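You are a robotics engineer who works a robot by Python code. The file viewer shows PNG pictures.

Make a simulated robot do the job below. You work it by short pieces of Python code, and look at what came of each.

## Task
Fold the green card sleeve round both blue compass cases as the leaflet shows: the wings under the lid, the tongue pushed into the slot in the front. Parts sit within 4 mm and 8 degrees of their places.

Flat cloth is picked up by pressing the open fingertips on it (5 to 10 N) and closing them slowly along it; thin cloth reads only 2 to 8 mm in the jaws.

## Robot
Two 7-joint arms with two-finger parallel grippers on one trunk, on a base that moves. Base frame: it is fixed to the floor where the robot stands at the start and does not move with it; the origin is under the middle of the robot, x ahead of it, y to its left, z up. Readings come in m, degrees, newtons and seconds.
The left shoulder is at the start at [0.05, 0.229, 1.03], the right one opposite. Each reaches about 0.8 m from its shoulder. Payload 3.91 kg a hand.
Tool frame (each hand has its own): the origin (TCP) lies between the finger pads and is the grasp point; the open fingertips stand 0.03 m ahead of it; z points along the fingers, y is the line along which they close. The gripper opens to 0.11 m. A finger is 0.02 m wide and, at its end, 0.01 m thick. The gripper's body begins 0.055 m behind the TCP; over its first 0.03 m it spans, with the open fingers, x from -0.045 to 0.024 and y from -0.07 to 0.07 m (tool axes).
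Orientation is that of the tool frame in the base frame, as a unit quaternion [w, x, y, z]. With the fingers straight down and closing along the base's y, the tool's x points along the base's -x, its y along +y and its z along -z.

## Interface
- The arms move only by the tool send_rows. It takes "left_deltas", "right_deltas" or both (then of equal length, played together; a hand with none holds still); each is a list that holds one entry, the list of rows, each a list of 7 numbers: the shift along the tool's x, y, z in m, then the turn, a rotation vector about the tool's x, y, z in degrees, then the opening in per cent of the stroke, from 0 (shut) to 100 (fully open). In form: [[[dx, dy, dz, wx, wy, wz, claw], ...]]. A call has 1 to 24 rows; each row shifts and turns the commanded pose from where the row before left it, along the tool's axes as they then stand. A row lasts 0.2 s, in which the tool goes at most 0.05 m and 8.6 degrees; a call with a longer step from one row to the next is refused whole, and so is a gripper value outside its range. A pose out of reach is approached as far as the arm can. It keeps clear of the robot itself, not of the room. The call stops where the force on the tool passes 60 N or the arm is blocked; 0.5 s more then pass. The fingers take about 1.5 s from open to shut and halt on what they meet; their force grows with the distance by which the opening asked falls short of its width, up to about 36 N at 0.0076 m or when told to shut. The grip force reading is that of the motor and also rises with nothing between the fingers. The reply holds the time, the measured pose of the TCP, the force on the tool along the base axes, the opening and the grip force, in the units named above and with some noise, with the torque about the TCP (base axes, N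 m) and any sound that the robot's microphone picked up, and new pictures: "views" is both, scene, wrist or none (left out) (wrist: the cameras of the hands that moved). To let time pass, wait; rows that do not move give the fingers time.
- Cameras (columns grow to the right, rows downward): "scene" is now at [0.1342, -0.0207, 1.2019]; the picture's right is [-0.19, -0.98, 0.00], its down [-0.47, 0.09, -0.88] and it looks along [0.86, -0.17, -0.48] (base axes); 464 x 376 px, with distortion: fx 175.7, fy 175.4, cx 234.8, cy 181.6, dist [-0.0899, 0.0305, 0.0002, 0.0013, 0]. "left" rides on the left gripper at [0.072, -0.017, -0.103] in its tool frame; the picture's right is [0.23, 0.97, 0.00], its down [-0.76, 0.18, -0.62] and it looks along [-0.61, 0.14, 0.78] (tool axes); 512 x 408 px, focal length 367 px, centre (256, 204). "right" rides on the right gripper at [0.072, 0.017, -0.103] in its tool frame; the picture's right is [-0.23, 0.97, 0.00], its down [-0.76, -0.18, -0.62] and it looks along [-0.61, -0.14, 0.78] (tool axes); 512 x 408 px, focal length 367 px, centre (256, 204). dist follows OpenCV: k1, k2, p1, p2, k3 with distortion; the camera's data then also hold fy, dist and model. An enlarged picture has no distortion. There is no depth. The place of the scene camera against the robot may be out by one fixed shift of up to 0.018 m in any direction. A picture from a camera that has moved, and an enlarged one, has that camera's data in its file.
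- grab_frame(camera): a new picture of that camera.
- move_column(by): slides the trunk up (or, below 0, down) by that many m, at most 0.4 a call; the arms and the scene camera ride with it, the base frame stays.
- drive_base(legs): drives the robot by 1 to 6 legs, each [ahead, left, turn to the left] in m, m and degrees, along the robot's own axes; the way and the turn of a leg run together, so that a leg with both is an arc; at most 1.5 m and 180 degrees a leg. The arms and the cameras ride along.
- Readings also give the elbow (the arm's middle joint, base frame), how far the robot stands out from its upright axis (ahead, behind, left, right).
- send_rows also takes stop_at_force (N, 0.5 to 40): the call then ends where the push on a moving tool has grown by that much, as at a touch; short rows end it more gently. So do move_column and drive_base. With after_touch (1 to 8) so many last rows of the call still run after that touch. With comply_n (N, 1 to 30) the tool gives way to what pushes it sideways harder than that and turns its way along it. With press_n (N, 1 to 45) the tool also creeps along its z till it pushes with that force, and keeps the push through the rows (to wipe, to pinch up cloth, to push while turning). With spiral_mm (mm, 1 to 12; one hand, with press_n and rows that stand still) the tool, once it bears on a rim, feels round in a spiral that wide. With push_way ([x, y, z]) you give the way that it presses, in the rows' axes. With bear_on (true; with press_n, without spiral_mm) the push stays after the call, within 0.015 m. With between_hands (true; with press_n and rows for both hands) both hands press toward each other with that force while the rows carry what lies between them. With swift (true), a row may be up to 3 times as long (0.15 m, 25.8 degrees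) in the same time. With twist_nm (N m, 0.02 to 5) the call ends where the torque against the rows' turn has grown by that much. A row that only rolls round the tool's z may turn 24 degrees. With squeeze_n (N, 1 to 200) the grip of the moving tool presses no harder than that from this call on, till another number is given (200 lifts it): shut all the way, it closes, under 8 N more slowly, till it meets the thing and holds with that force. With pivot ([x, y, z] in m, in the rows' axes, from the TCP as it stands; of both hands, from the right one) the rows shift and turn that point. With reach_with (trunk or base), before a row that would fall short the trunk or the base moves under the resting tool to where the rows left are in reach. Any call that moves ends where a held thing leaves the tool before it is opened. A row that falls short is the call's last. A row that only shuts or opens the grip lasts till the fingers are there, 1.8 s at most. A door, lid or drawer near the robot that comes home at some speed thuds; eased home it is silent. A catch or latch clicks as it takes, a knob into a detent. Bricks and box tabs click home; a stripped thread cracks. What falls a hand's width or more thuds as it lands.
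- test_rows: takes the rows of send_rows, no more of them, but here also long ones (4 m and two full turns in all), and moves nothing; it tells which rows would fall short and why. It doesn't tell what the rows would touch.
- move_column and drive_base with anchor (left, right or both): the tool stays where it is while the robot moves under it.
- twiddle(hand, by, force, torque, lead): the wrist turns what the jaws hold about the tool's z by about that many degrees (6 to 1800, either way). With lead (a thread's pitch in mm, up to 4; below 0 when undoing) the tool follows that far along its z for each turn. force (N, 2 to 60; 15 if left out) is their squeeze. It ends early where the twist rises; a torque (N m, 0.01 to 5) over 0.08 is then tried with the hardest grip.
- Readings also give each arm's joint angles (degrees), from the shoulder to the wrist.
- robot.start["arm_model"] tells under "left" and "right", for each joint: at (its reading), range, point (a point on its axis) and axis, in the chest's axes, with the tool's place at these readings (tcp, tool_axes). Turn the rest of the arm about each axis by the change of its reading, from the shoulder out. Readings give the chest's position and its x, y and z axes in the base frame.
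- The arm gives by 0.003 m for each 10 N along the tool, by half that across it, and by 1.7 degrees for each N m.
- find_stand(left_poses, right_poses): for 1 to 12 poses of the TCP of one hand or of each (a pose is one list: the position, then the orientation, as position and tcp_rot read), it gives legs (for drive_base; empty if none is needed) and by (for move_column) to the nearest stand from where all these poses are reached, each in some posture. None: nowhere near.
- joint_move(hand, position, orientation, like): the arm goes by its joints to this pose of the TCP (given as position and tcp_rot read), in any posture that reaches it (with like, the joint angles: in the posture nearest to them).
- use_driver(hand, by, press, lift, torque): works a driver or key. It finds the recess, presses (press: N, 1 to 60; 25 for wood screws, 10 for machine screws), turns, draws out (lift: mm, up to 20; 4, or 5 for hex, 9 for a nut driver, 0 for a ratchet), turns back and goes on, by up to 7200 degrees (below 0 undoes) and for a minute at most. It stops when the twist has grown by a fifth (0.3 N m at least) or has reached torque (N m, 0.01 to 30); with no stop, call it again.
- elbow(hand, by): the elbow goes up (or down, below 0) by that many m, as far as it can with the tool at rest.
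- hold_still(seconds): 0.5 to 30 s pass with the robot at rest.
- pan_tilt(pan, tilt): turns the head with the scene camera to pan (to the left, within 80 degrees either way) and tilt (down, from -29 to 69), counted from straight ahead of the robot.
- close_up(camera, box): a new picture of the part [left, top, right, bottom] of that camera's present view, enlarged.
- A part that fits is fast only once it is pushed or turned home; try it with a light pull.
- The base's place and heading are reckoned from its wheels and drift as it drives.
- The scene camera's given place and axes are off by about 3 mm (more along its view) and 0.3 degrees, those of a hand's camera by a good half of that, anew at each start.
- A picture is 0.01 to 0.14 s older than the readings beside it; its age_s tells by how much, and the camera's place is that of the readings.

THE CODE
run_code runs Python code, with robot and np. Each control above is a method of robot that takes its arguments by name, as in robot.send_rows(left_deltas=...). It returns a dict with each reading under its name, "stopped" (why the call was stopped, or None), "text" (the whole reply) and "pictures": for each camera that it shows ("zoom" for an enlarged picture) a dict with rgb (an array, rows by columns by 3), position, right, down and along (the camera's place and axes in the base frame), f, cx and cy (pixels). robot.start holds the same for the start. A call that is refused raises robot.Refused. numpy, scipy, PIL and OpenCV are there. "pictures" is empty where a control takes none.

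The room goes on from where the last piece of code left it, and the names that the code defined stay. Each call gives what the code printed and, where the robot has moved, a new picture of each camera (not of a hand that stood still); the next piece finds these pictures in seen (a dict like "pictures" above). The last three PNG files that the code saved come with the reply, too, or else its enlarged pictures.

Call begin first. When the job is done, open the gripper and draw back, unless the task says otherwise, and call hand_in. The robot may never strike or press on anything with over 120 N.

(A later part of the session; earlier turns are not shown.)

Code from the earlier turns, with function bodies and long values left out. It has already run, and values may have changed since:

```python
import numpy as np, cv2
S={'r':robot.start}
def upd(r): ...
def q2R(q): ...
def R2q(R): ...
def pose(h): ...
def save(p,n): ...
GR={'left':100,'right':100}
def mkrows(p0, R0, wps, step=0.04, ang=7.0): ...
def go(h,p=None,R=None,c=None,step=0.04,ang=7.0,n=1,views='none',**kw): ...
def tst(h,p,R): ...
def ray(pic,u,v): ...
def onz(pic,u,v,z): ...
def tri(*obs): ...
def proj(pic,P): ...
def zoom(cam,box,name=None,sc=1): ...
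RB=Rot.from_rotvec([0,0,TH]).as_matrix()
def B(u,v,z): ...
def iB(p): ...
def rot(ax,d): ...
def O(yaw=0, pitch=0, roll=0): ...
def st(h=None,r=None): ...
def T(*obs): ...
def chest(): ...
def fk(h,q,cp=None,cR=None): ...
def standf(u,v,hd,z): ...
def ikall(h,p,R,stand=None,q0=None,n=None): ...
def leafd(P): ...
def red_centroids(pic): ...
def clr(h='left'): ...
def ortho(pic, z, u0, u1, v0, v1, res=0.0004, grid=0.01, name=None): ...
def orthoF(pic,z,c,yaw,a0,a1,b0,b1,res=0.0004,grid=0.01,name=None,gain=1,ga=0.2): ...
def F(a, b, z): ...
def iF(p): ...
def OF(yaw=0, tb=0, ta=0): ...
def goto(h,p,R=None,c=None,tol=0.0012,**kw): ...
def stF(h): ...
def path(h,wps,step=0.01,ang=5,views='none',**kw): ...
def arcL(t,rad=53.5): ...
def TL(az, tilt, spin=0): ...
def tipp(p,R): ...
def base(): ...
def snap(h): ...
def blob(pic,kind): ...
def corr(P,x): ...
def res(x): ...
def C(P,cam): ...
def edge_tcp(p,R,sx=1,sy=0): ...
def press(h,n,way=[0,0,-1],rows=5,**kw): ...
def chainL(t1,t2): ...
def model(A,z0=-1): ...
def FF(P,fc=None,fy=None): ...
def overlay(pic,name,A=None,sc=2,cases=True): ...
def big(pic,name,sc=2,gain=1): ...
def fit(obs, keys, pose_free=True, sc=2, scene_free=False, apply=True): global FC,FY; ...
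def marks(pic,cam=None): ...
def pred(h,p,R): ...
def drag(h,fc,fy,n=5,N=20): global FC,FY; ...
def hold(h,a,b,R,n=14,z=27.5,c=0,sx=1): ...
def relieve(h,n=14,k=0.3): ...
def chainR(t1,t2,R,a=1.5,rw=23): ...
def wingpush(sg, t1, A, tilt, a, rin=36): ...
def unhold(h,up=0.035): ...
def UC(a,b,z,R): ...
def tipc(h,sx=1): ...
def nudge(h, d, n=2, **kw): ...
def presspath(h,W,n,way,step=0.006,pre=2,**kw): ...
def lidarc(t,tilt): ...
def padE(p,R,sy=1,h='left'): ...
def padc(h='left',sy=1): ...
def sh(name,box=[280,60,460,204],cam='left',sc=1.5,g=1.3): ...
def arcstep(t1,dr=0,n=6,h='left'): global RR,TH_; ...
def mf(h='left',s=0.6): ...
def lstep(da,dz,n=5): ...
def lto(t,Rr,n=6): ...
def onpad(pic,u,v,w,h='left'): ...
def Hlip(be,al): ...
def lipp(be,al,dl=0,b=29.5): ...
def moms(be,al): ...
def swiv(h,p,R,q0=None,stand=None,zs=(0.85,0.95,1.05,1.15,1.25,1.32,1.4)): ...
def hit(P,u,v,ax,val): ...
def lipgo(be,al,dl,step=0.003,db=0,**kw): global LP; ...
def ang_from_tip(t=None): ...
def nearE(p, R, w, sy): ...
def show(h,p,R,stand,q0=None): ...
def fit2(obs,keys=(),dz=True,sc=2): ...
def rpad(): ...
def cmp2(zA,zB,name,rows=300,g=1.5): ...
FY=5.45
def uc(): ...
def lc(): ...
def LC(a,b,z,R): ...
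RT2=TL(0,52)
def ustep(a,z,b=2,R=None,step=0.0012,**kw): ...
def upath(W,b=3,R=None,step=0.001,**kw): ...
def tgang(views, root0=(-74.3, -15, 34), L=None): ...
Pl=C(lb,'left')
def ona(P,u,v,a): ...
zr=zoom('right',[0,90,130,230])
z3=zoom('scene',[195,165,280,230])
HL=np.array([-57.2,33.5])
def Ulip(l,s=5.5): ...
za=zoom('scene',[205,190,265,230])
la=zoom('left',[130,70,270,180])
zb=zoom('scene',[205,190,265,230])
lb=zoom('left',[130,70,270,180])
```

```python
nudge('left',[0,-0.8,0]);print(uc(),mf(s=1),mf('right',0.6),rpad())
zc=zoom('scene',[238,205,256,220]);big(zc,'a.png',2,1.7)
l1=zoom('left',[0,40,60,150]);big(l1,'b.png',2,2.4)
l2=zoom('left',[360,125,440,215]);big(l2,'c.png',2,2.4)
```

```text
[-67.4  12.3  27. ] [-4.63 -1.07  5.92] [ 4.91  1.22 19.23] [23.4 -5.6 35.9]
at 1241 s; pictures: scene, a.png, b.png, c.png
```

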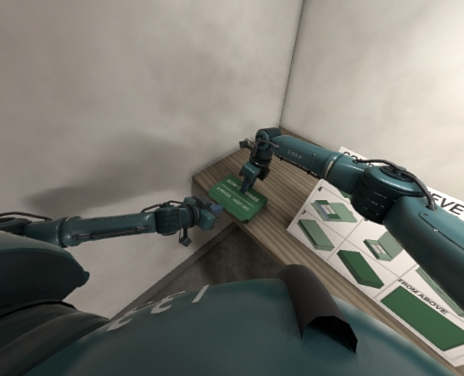

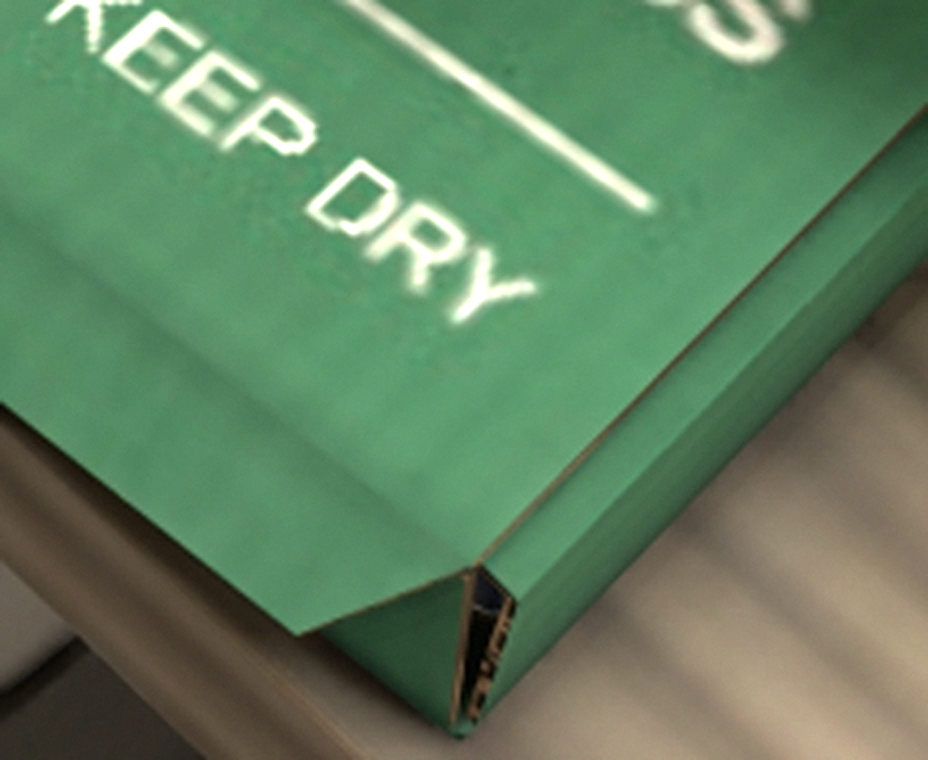

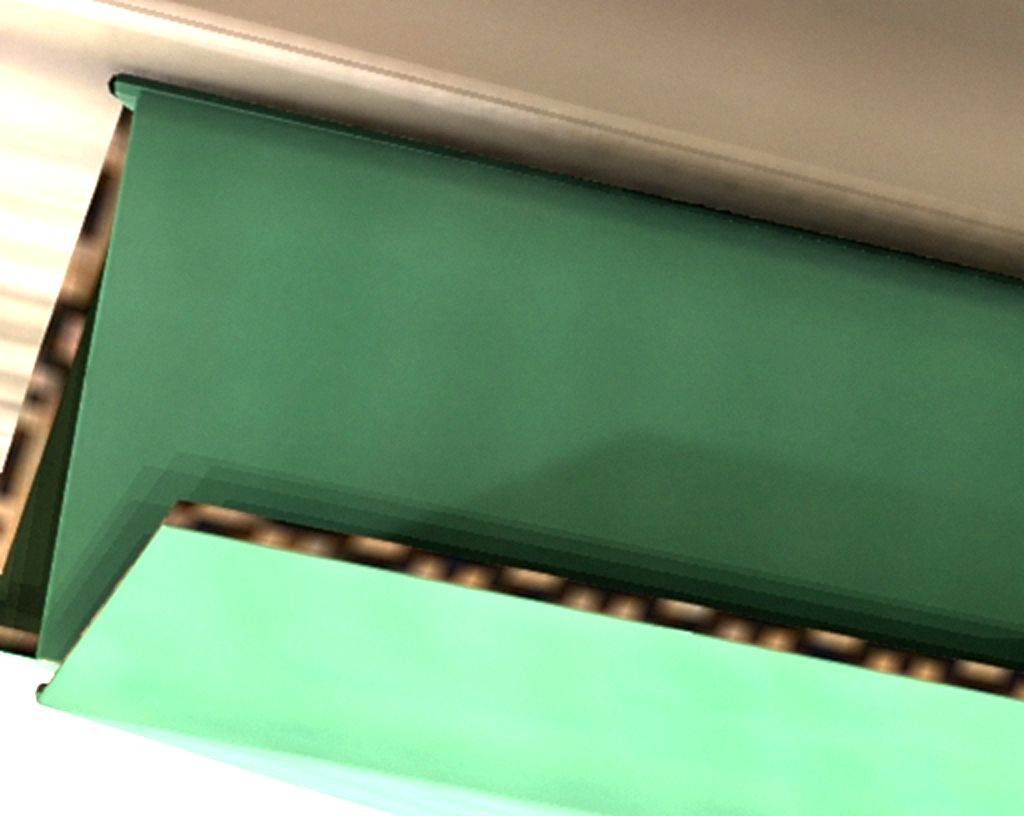

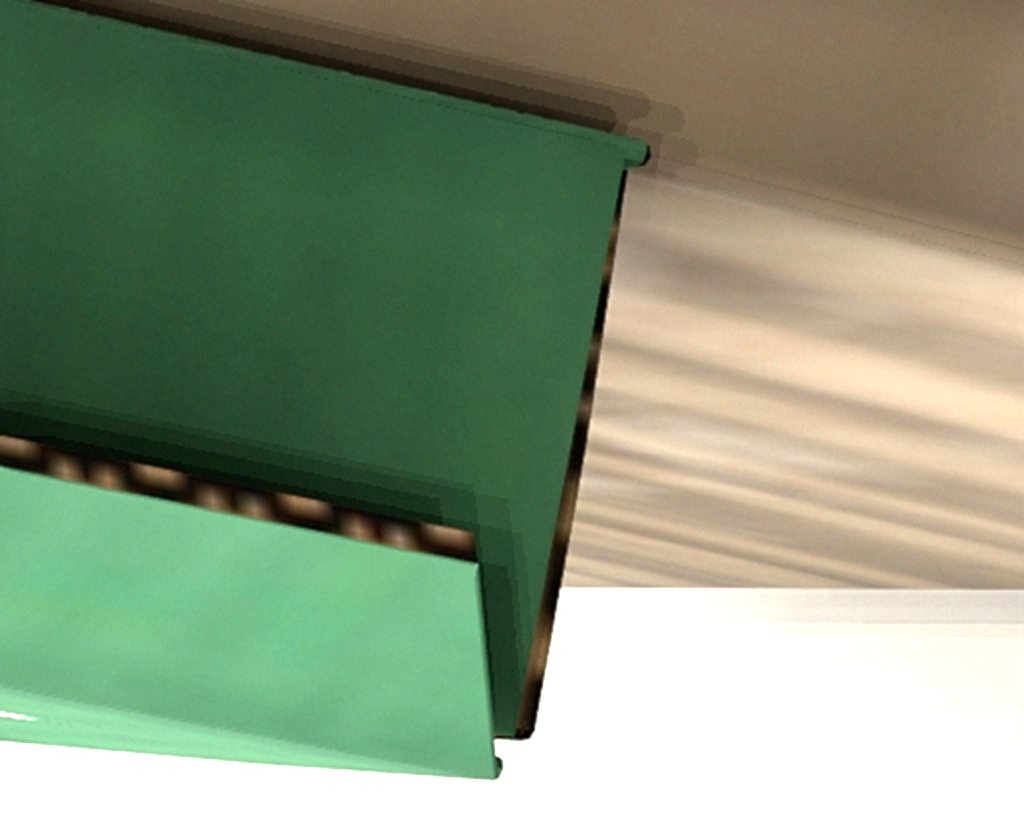

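```python
Pl=C(lb,'left')
for n,u,v,a in [('root R',416,518,-70.5),('tip R',511,404,-64),('lip low',228,482,-70),('lip up',223,507,-71),('slot lo R',419,353,-56.2),('slot up R',405,433,-56.3)]: print(n,ona(Pl,u,v,a))
P1=C(l1,'left');P2=C(l2,'left')
for n,P,u,v,a in [('hingeR',P1,42,693,-56.5),('wall top R',P1,38,657,-56.5),('crease R',P1,115,87,-55),('lip edge R',P1,170,513,-70.5),('hingeL',P2,497,768,-56.5),('wall top L',P2,517,736,-56.5),('crease L',P2,643,153,-55),('lip edge L',P2,476,548,-70.5)]: print(n,ona(P,u,v,a))
```

```text
root R [-70.5 -13.2  25. ]
tip R [-64.   -9.6  16.5]
lip low [-70.  -23.6  25.1]
lip up [-71.  -23.5  26.6]
slot lo R [-56.2 -15.9  13.2]
slot up R [-56.3 -15.9  18.1]
hingeR [-56.5 -88.7  35.5]
wall top R [-56.5 -89.2  33.5]
crease R [-55.  -91.6   0.7]
lip edge R [-70.5 -77.1  25.9]
hingeL [-56.5  90.9  35.3]
wall top L [-56.5  91.7  33.4]
crease L [-55.   93.6   0.7]
lip edge L [-70.5  79.8  25.7]
at 1241 s; pictures: none, as the robot has not moved
```

```python
def rshift(d,n=20):
    R=pose('right')[1];w=RB@rot('z',FY)@np.array(d,float)/1000
    rows=[[*map(float,R.T@w/3),0,0,0,GR['right']]]*3+[[0,0,0,0,0,0,GR['right']]]*3
    r=upd(robot.send_rows(right_deltas=[rows],press_n=n,push_way=[float(x) for x in R.T@np.array([0,0,-1.])],bear_on=True));stF('right');return r
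def lrel(ds,n=3,**kw):
    R=pose('left')[1];rows=[]
    for d in ds:
        w=RB@rot('z',FY)@np.array([d[0],0,d[1]],float)/1000;rows+=[[*map(float,R.T@w/n),0,0,0,GR['left']]]*n
    r=upd(robot.send_rows(left_deltas=[rows],**kw));tx=r['text'];f=mf(s=0.8);tx+=S['r']['text']
    print('uc',uc(),'f',f,'right',np.round(np.array(S['r']['right_mean force'])@RB@rot('z',FY),1),r['stopped'],[l for l in tx.split('\n') if any(k in l.lower() for k in ('sound','click','heard','microphone'))]);return r
rshift([-1,0,0])
lrel([(1.6,-2.4),(2.0,-2.0)],stop_at_force=6)
za=zoom('scene',[205,190,265,230]);la=zoom('left',[130,70,270,180])
big(za,'a.png',2,1.6);big(la,'b.png',2,2.6)
```

```text
right F-frame [ 45.9 -11.3  60.9] z [-0.175  0.163 -0.971] y [ 0.985  0.029 -0.172] force [ 5.2  0.7 18.5] w 0.0352 gf 0.3 None []
uc [-66.1  12.2  21.7] f [-5.78 -1.11  3.67] right [ 5.   0.1 19. ] None []
at 1244 s; pictures: scene, left, a.png, b.png
```

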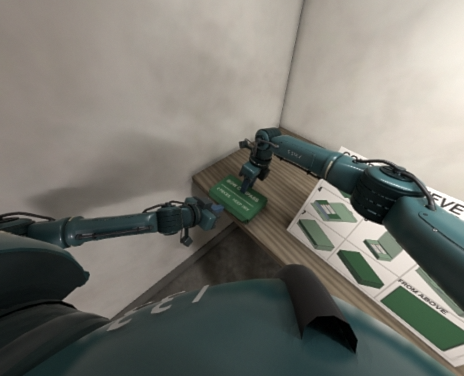

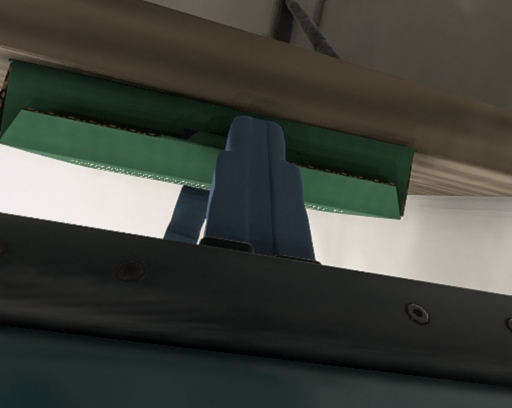

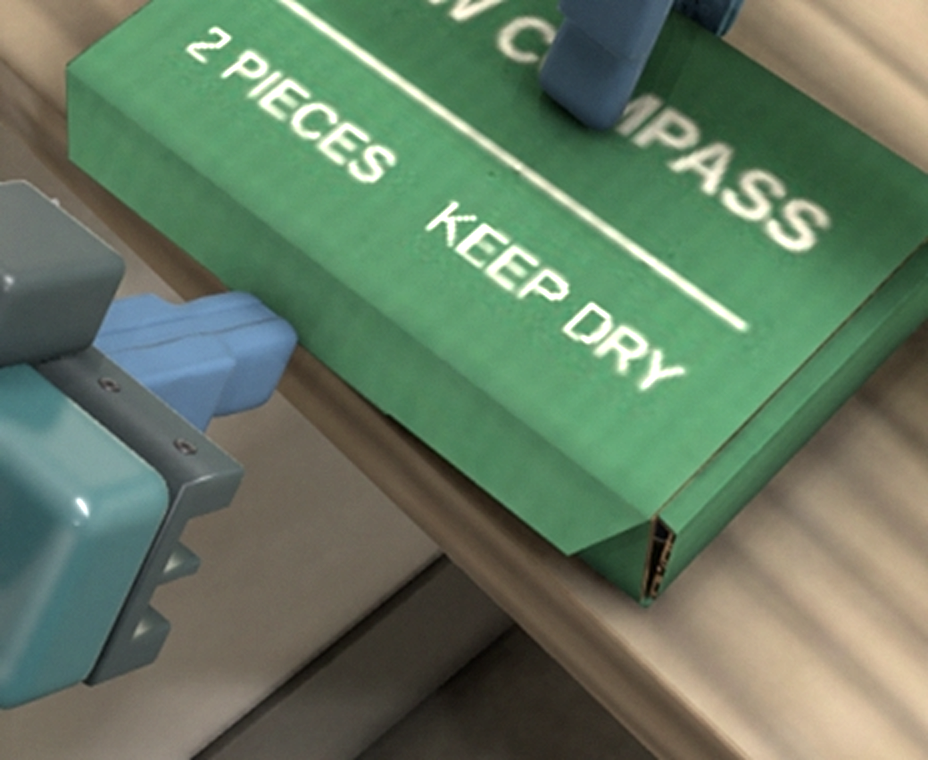

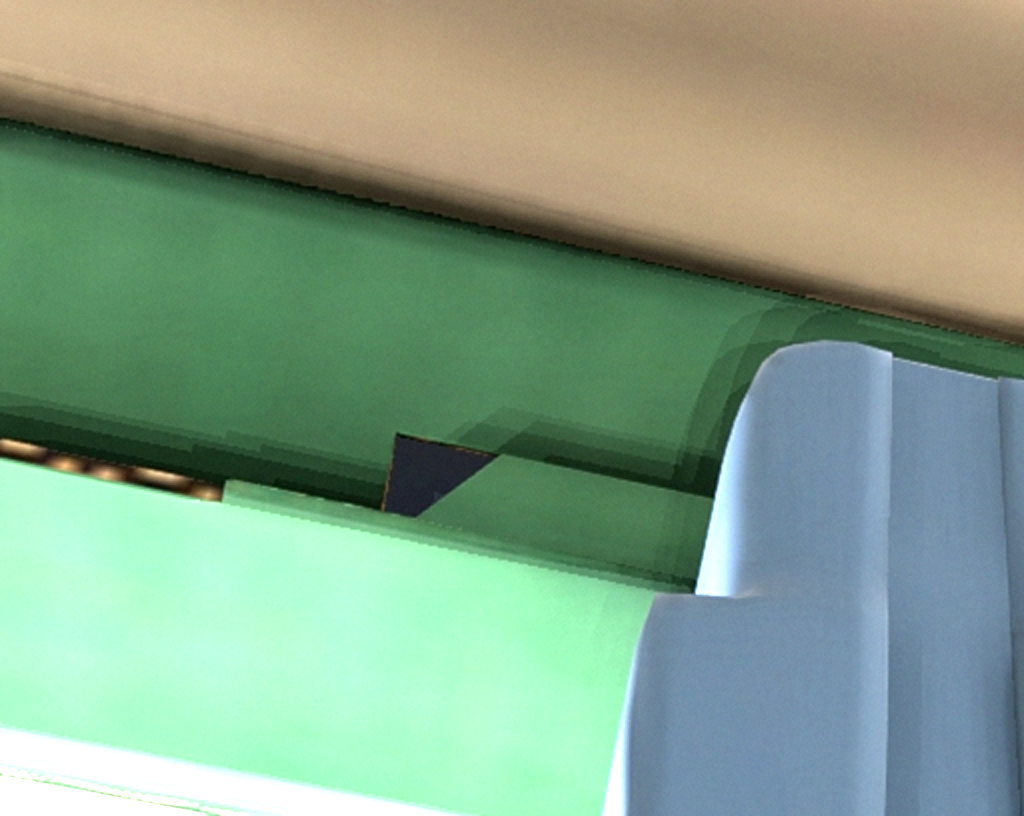

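```python
lz=zoom('left',[172,116,232,156]);big(lz,'a.png',2,3.2)
Pl=C(la,'left')
for n,u,v,a in [('root R',414,517,-67.3),('tip R',500,453,-58),('lip low',226,480,-66),('lip up',222,502,-67.5),('slot lo R',397,433,-55.5)]: print(n,ona(Pl,u,v,a))
l1=zoom('left',[0,40,60,150]);big(l1,'b.png',2,2.4)
l2=zoom('left',[360,135,440,225]);big(l2,'c.png',2,2.4)
```

```text
root R [-67.3 -13.4  19.2]
tip R [-58.   -9.8  13.1]
lip low [-66.  -24.1  19.2]
lip up [-67.5 -23.8  20.6]
slot lo R [-55.5 -16.2  12.8]
at 1244 s; pictures: a.png, b.png, c.png
```

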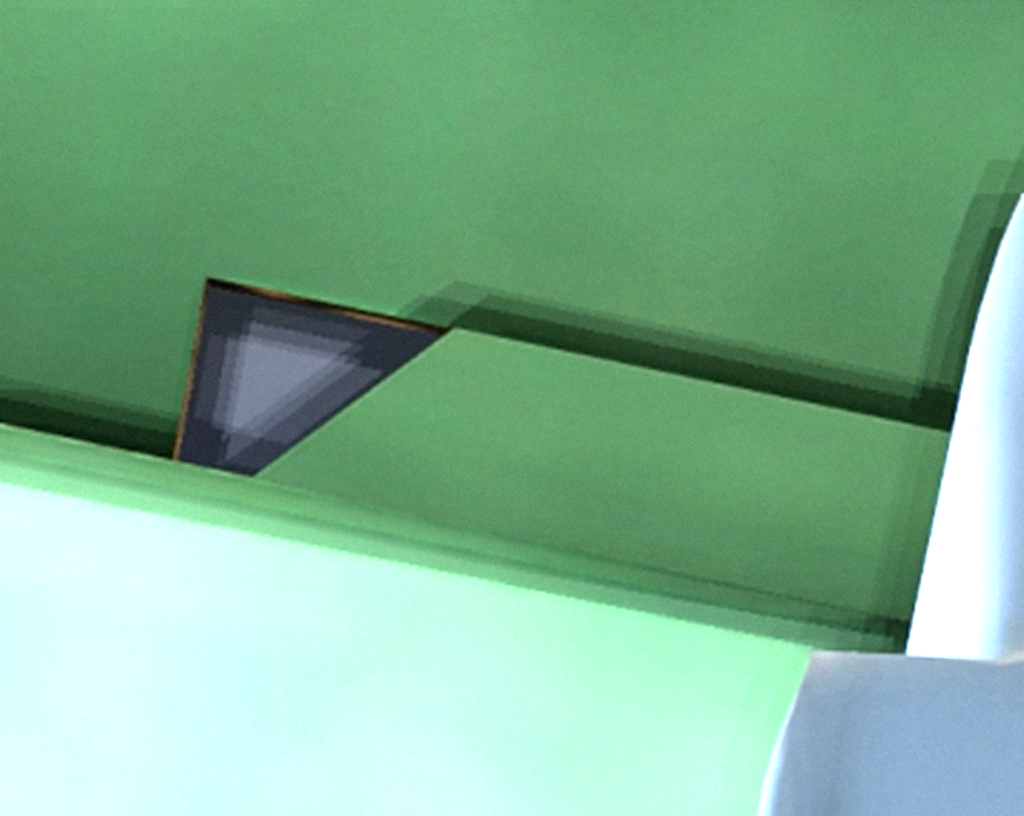

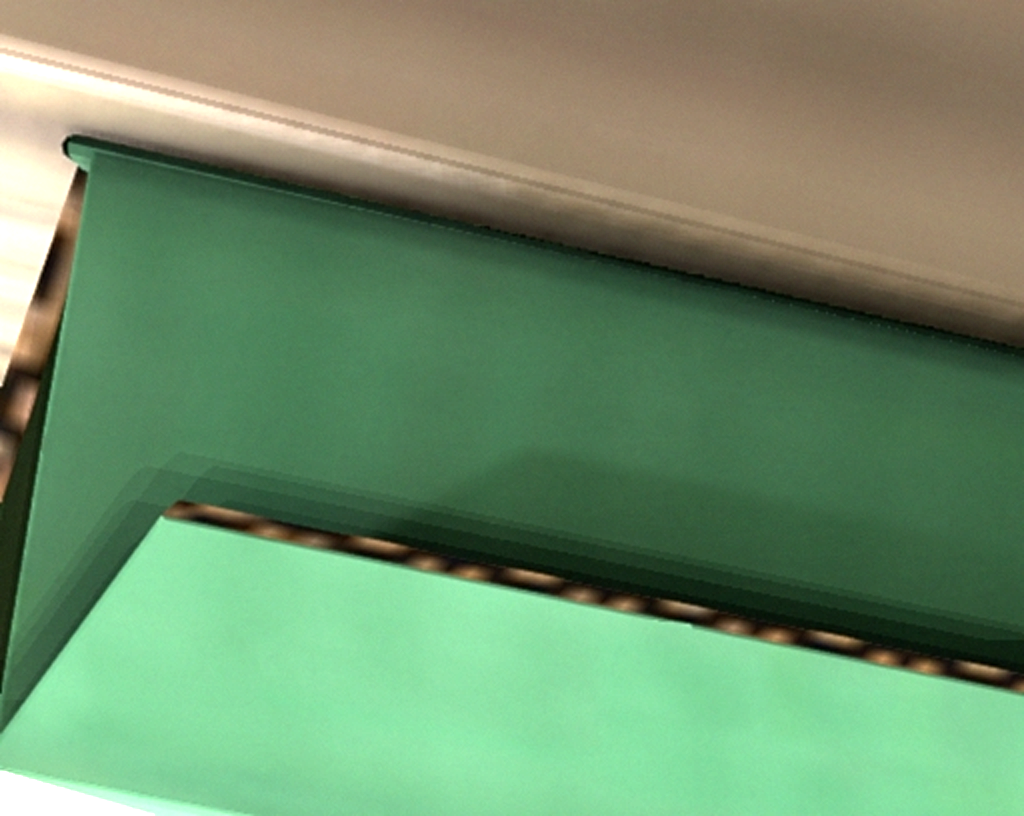

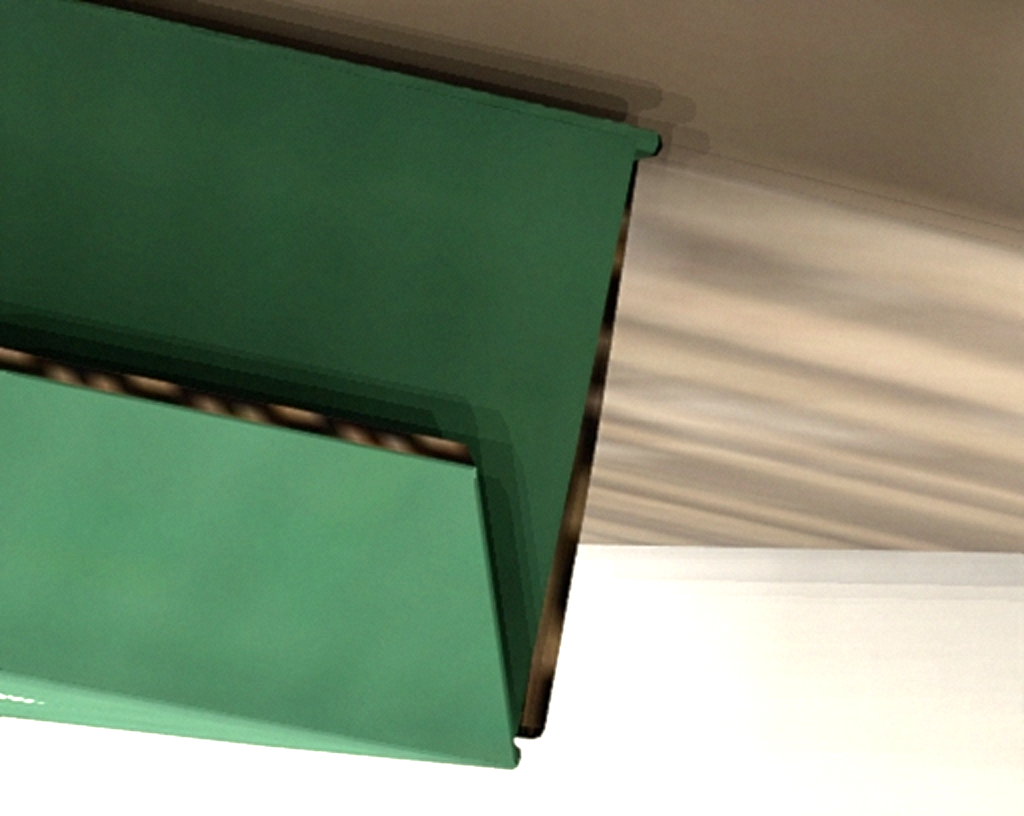

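```python
rshift([0,0,0],n=9)
lrel([(1.5,0.2)],stop_at_force=4)
la=zoom('left',[172,116,232,156])
lrel([(2.0,-0.2)],stop_at_force=4)
lb=zoom('left',[172,116,232,156]);cmp2(la,lb,'a.png',rows=408,g=3.2)
za=zoom('scene',[205,190,265,230]);big(za,'b.png',2,1.6)
```

```text
right F-frame [ 45.6 -11.3  61.1] z [-0.171  0.162 -0.972] y [ 0.985  0.031 -0.168] force [ 4.9  0.9 10.3] w 0.0352 gf 0.5 None []
uc [-62.5  13.2  20.3] f [-6.32 -2.74  2.56] right [5.1 1.7 8.9] None []
uc [-60.8  11.6  19.9] f [-6.46 -2.18  1.78] right [4.8 1.5 8.8] None []
at 1249 s; pictures: scene, left, a.png, b.png
```

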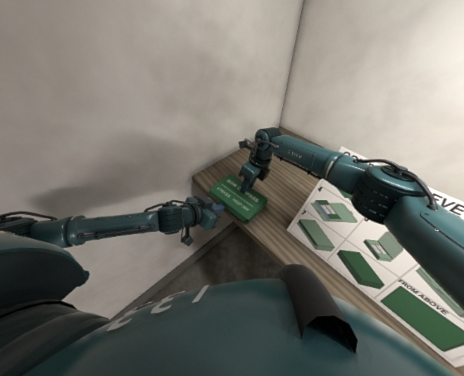

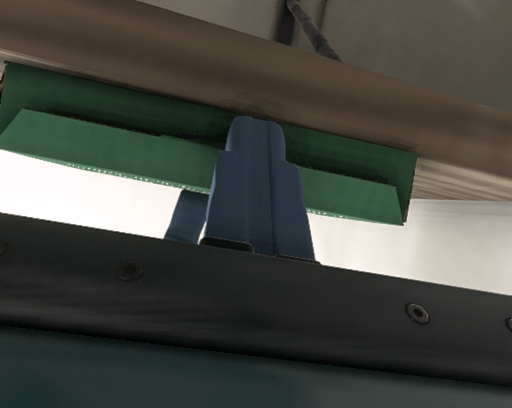

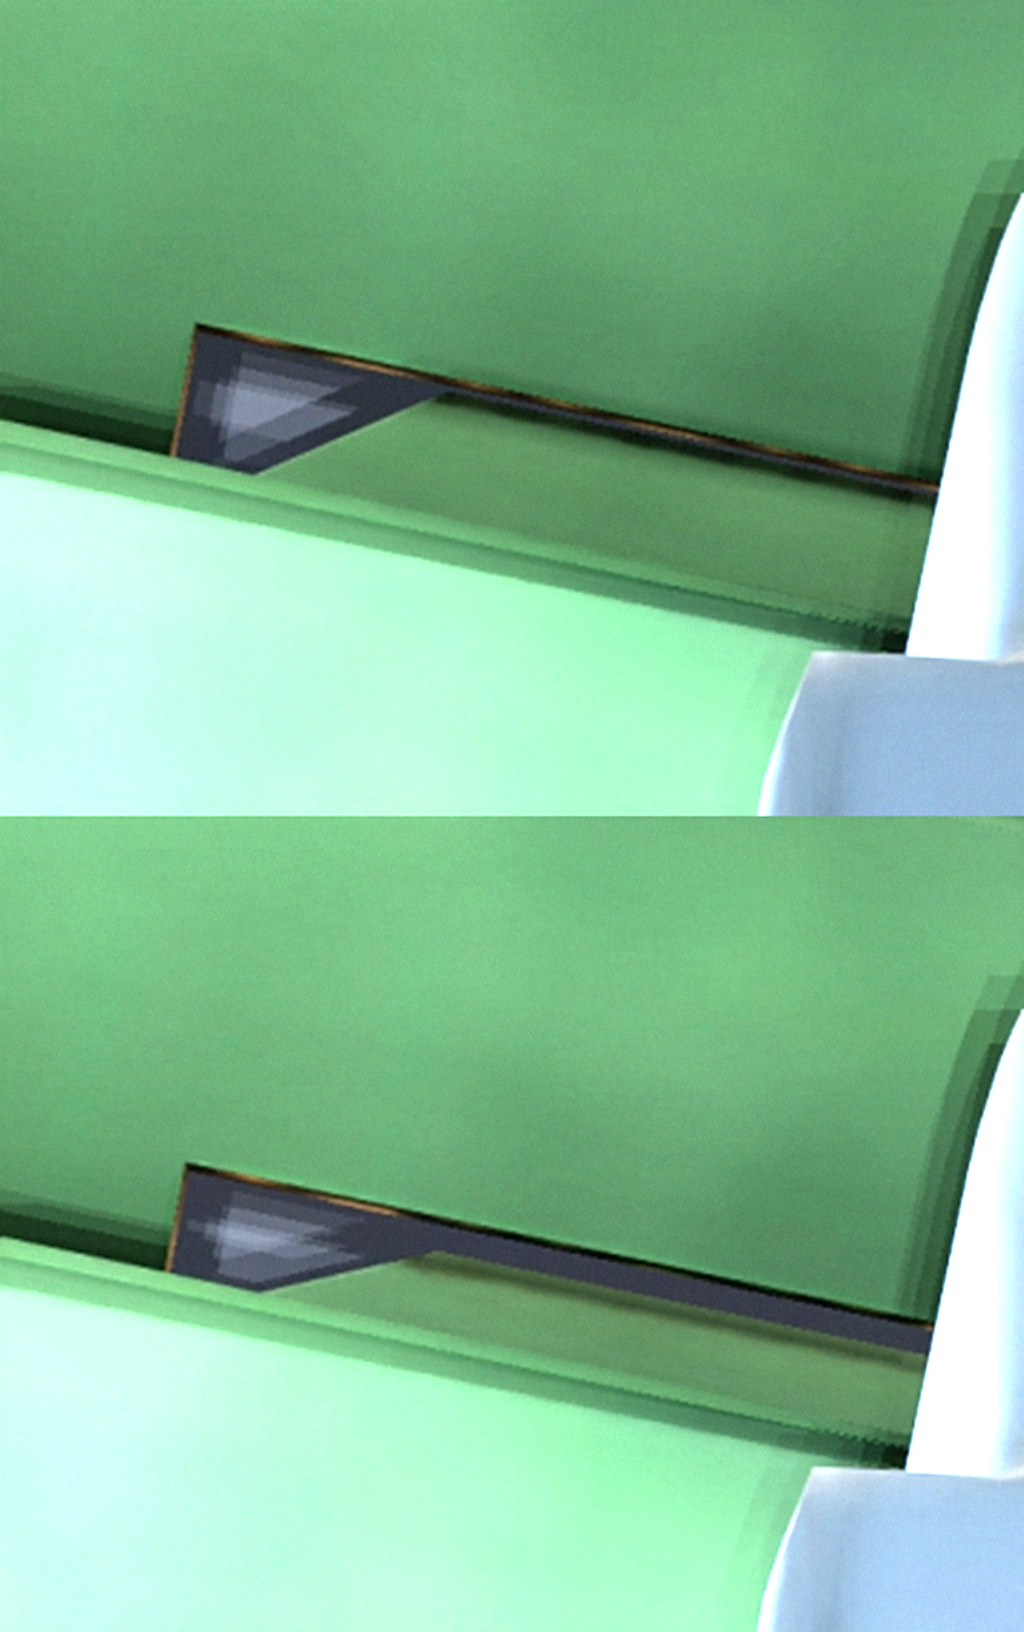

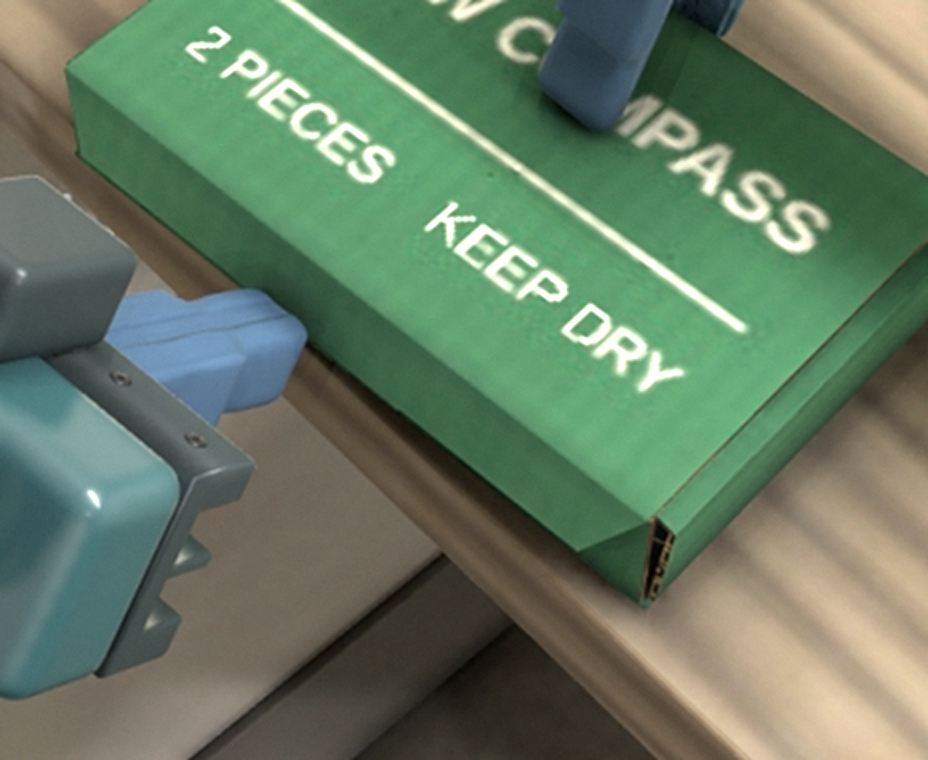

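```python
rshift([0,0,0],n=18)
nudge('left',[0,-0.5,0])
for d in [(2.0,-0.4),(1.7,-0.2),(1.5,0),(1.2,0)]:
    r=lrel([d],stop_at_force=6)
    if r['stopped'] or np.linalg.norm(S['r']['left_mean force'])>12: break
print(r['text'])
lb=zoom('left',[130,70,270,180]);big(lb,'a.png',2,3)
za=zoom('scene',[205,190,265,230]);big(za,'b.png',2,1.6)
```

```text
right F-frame [ 45.6 -11.3  60.9] z [-0.176  0.161 -0.971] y [ 0.984  0.032 -0.173] force [ 3.5 -1.7 17.7] w 0.0347 gf 0.7 None []
uc [-59.7  12.3  19.8] f [-6.06 -0.32  0.42] right [ 4.4 -0.2 18. ] None []
uc [-58.4  13.   18.7] f [-7.09 -0.3   0.63] right [ 5.2 -0.3 17.5] None ['heard: click']
uc [-56.9  13.7  17.7] f [-8.1  -1.    0.89] right [ 5.  -0.1 17.2] None []
uc [-55.7  13.4  18.6] f [-8.13 -1.04  1.21] right [ 5.4 -0.2 17.1] None []
clock: 1257.3
left_position: [0.6149, 0.3117, 0.8307]
left_tcp_rot: [0.43, 0.108, 0.895, -0.054]
left_wrist_force: [-8.8, 0.3, 1.1]
left_torque: [0.0, 0.05, -0.01]
left_grip_width: 0.0
left_gripper_force: 28.0
left_joint angles: [30.2, 55.2, -68.9, 117.6, 8.0, -38.4, 53.6]
left_elbow: [0.255, 0.5414, 1.0195]
right_position: [0.7367, 0.2568, 0.8621]
right_tcp_rot: [-0.119, 0.775, 0.62, 0.011]
right_wrist_force: [4.8, -1.2, 16.3]
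right_still pressing with: 18
right_torque: [-0.01, 0.24, -0.06]
right_grip_width: 0.0347
right_gripper_force: 0.8
right_joint angles: [74.9, -4.3, -90.1, 43.6, -88.9, 73.1, -15.4]
right_elbow: [0.6208, -0.0377, 1.1004]
left joints allow a turn about the tool's z of: [290.0, -200.0]
trunk travel left (down, up): [-0.402, 0.101]
robot x, y, heading: [0.2365, 0.0415, 15.9]
stands out: [0.625, 0.295, 0.54, 0.295]
chest position: [0.2347, 0.0444, 1.1833]
chest axes: [[0.9618, 0.2737, 0.0019], [-0.2737, 0.9618, 0.0002], [-0.0017, -0.0007, 1.0]]
head pan, tilt: [12.0, 47.1]
stops so far: 1
at 1258 s; pictures: scene, left, a.png, b.png
```

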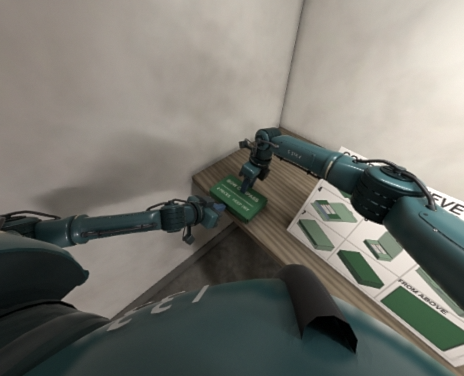

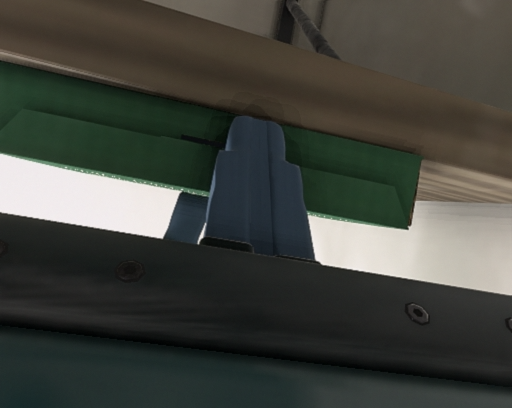

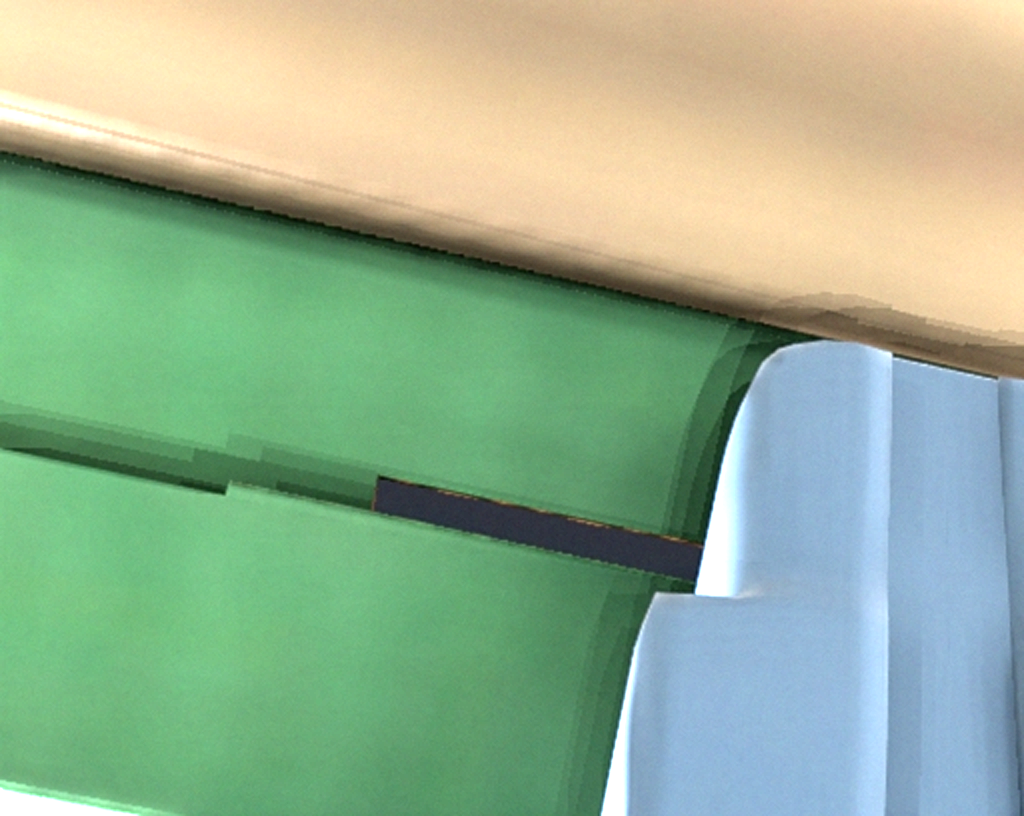

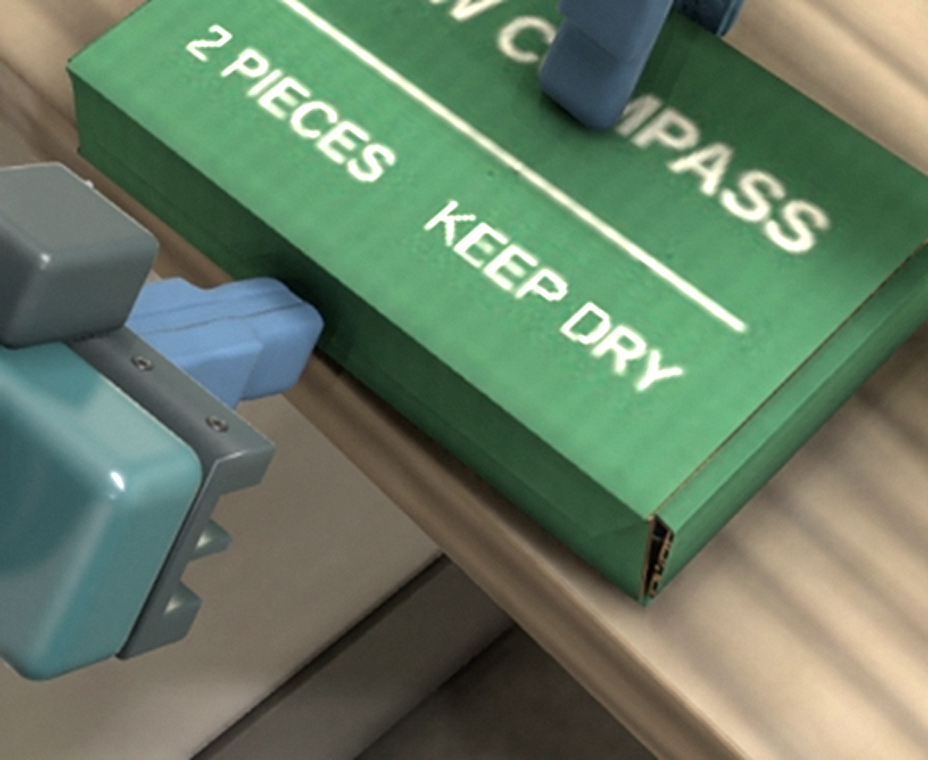

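```python
r=lrel([(1.0,0)],stop_at_force=4)
for i in range(4):
    r=upd(robot.hold_still(seconds=29));h_=[l for l in r['text'].split('\n') if 'heard' in l]
    print(S['r']['clock'],uc(),mf(s=1.0),np.round(np.array(S['r']['right_mean force'])@RB@rot('z',FY),1),h_)
zc=zoom('scene',[232,192,272,225]);big(zc,'a.png',2,1.7)
za=zoom('scene',[190,165,280,232]);big(za,'b.png',2,1.5)
```

```text
uc [-57.   12.6  18.3] f [-8.76 -0.66  1.59] right [ 5.4  0.4 17.4] None []
1288.7 [-53.8  13.8  18.5] [-6.91  0.25  1.23] [ 6.6 -0.2 17.6] []
1318.7 [-53.6  13.9  18.3] [-6.39  0.52  1.03] [ 6.2 -0.3 17.7] []
1348.7 [-53.5  14.   18.3] [-5.98  0.47  1.11] [ 6.6 -0.7 17.9] []
1378.7 [-53.6  14.1  18.3] [-6.32  0.83  0.97] [ 6.  -0.7 17.7] []
at 1380 s; pictures: scene, a.png, b.png
```

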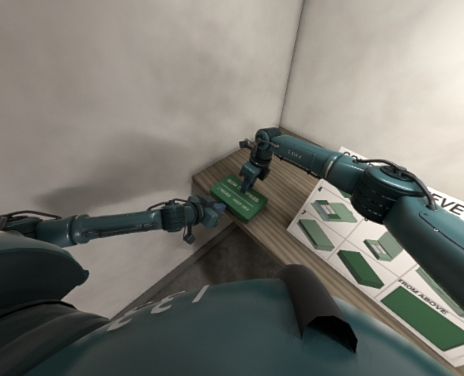

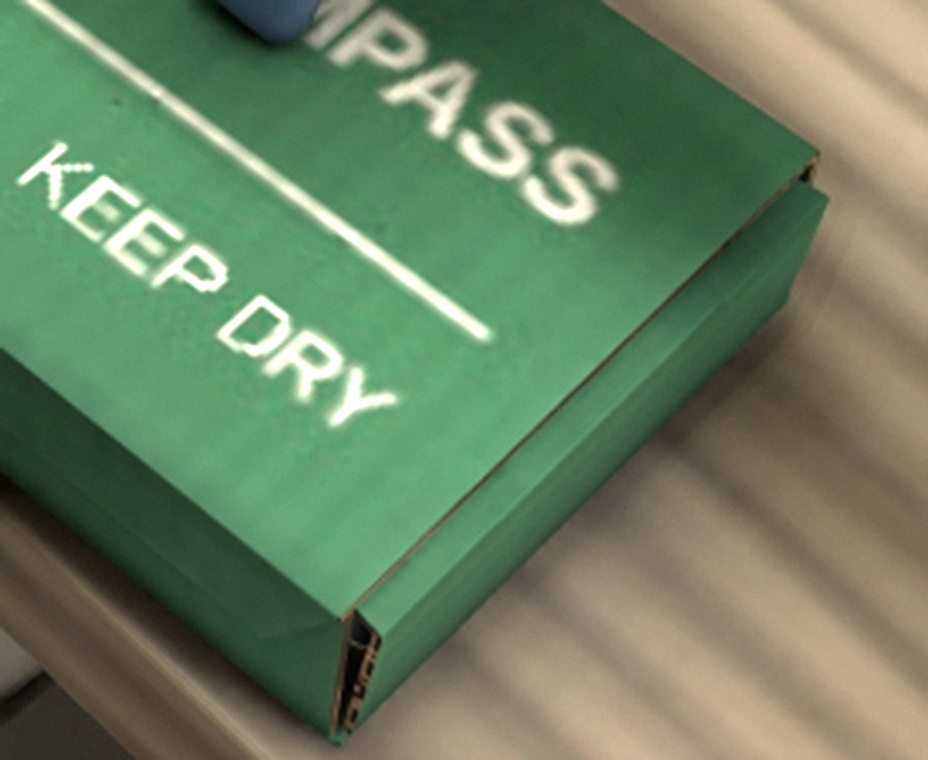

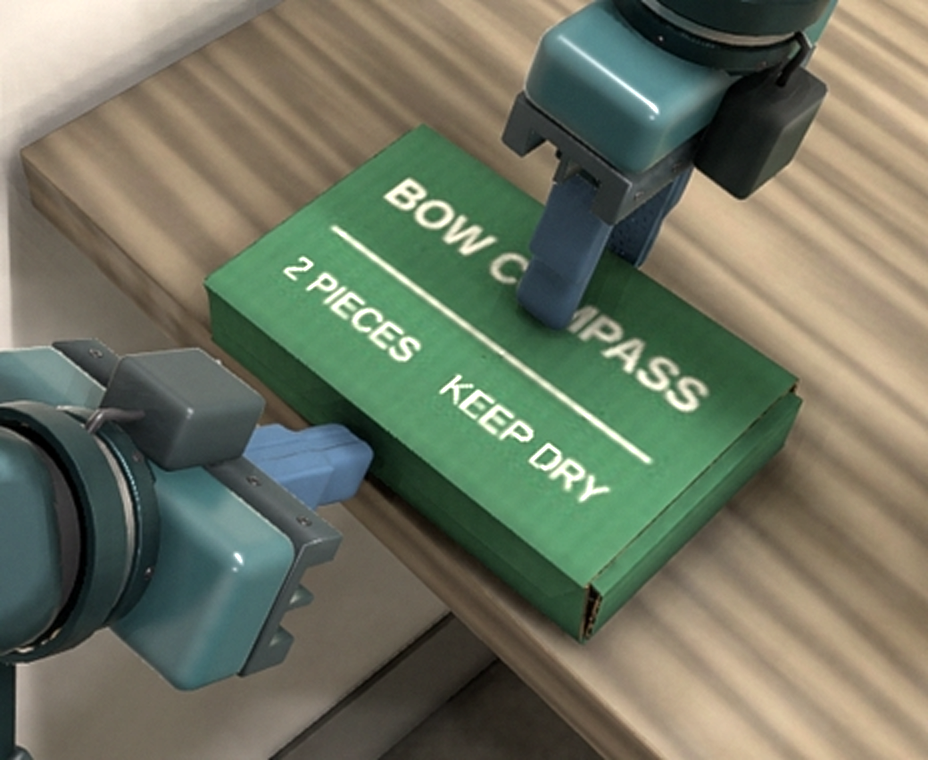

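```python
z0=zoom('scene',[232,192,272,225])
r=lrel([(-3,0),(-4,0)],n=4);r=lrel([(-30,4)],n=6)
z1=zoom('scene',[232,192,272,225]);l1=zoom('left',[60,40,440,260])
stF('right');print(rpad())
r=nudge('right',[0.5,0,8],n=10);print(rpad(),mf('right'),[l for l in r['text'].split('\n') if 'heard' in l])
r=nudge('right',[2,0,35],n=8);print(rpad(),mf('right'),[l for l in r['text'].split('\n') if 'heard' in l])
r=upd(robot.hold_still(seconds=5));print([l for l in r['text'].split('\n') if 'heard' in l])
z2=zoom('scene',[232,192,272,225]);l2=zoom('left',[60,40,440,260])
cmp2(z1,z2,'a.png',rows=372,g=1.6);cmp2(l1,l2,'b.png',rows=330,g=2.4)
za=zoom('scene',[190,165,280,232]);big(za,'c.png',2,1.5)
```

```text
uc [-58.9  13.8  19.8] f [ 0.01 -0.07 -0.04] right [ 3.5 -1.7 18.2] None []
uc [-87.4  14.1  22.7] f [-0.13 -0.02 -0.13] right [ 2.7 -1.1 18.2] None []
right F-frame [ 45.5 -11.6  61.2] z [-0.177  0.16  -0.971] y [ 0.984  0.031 -0.175] force [ 3.7 -1.6 18.1] w 0.0357 gf 3.3 None []
[22.6 -7.4 35.2]
[22.2 -7.7 34.7] [0.68 1.99 3.97] []
[23.9 -8.3 68.6] [0.16 0.31 0.21] []
[]
at 1395 s; pictures: scene, right, left, a.png, b.png, c.png
```

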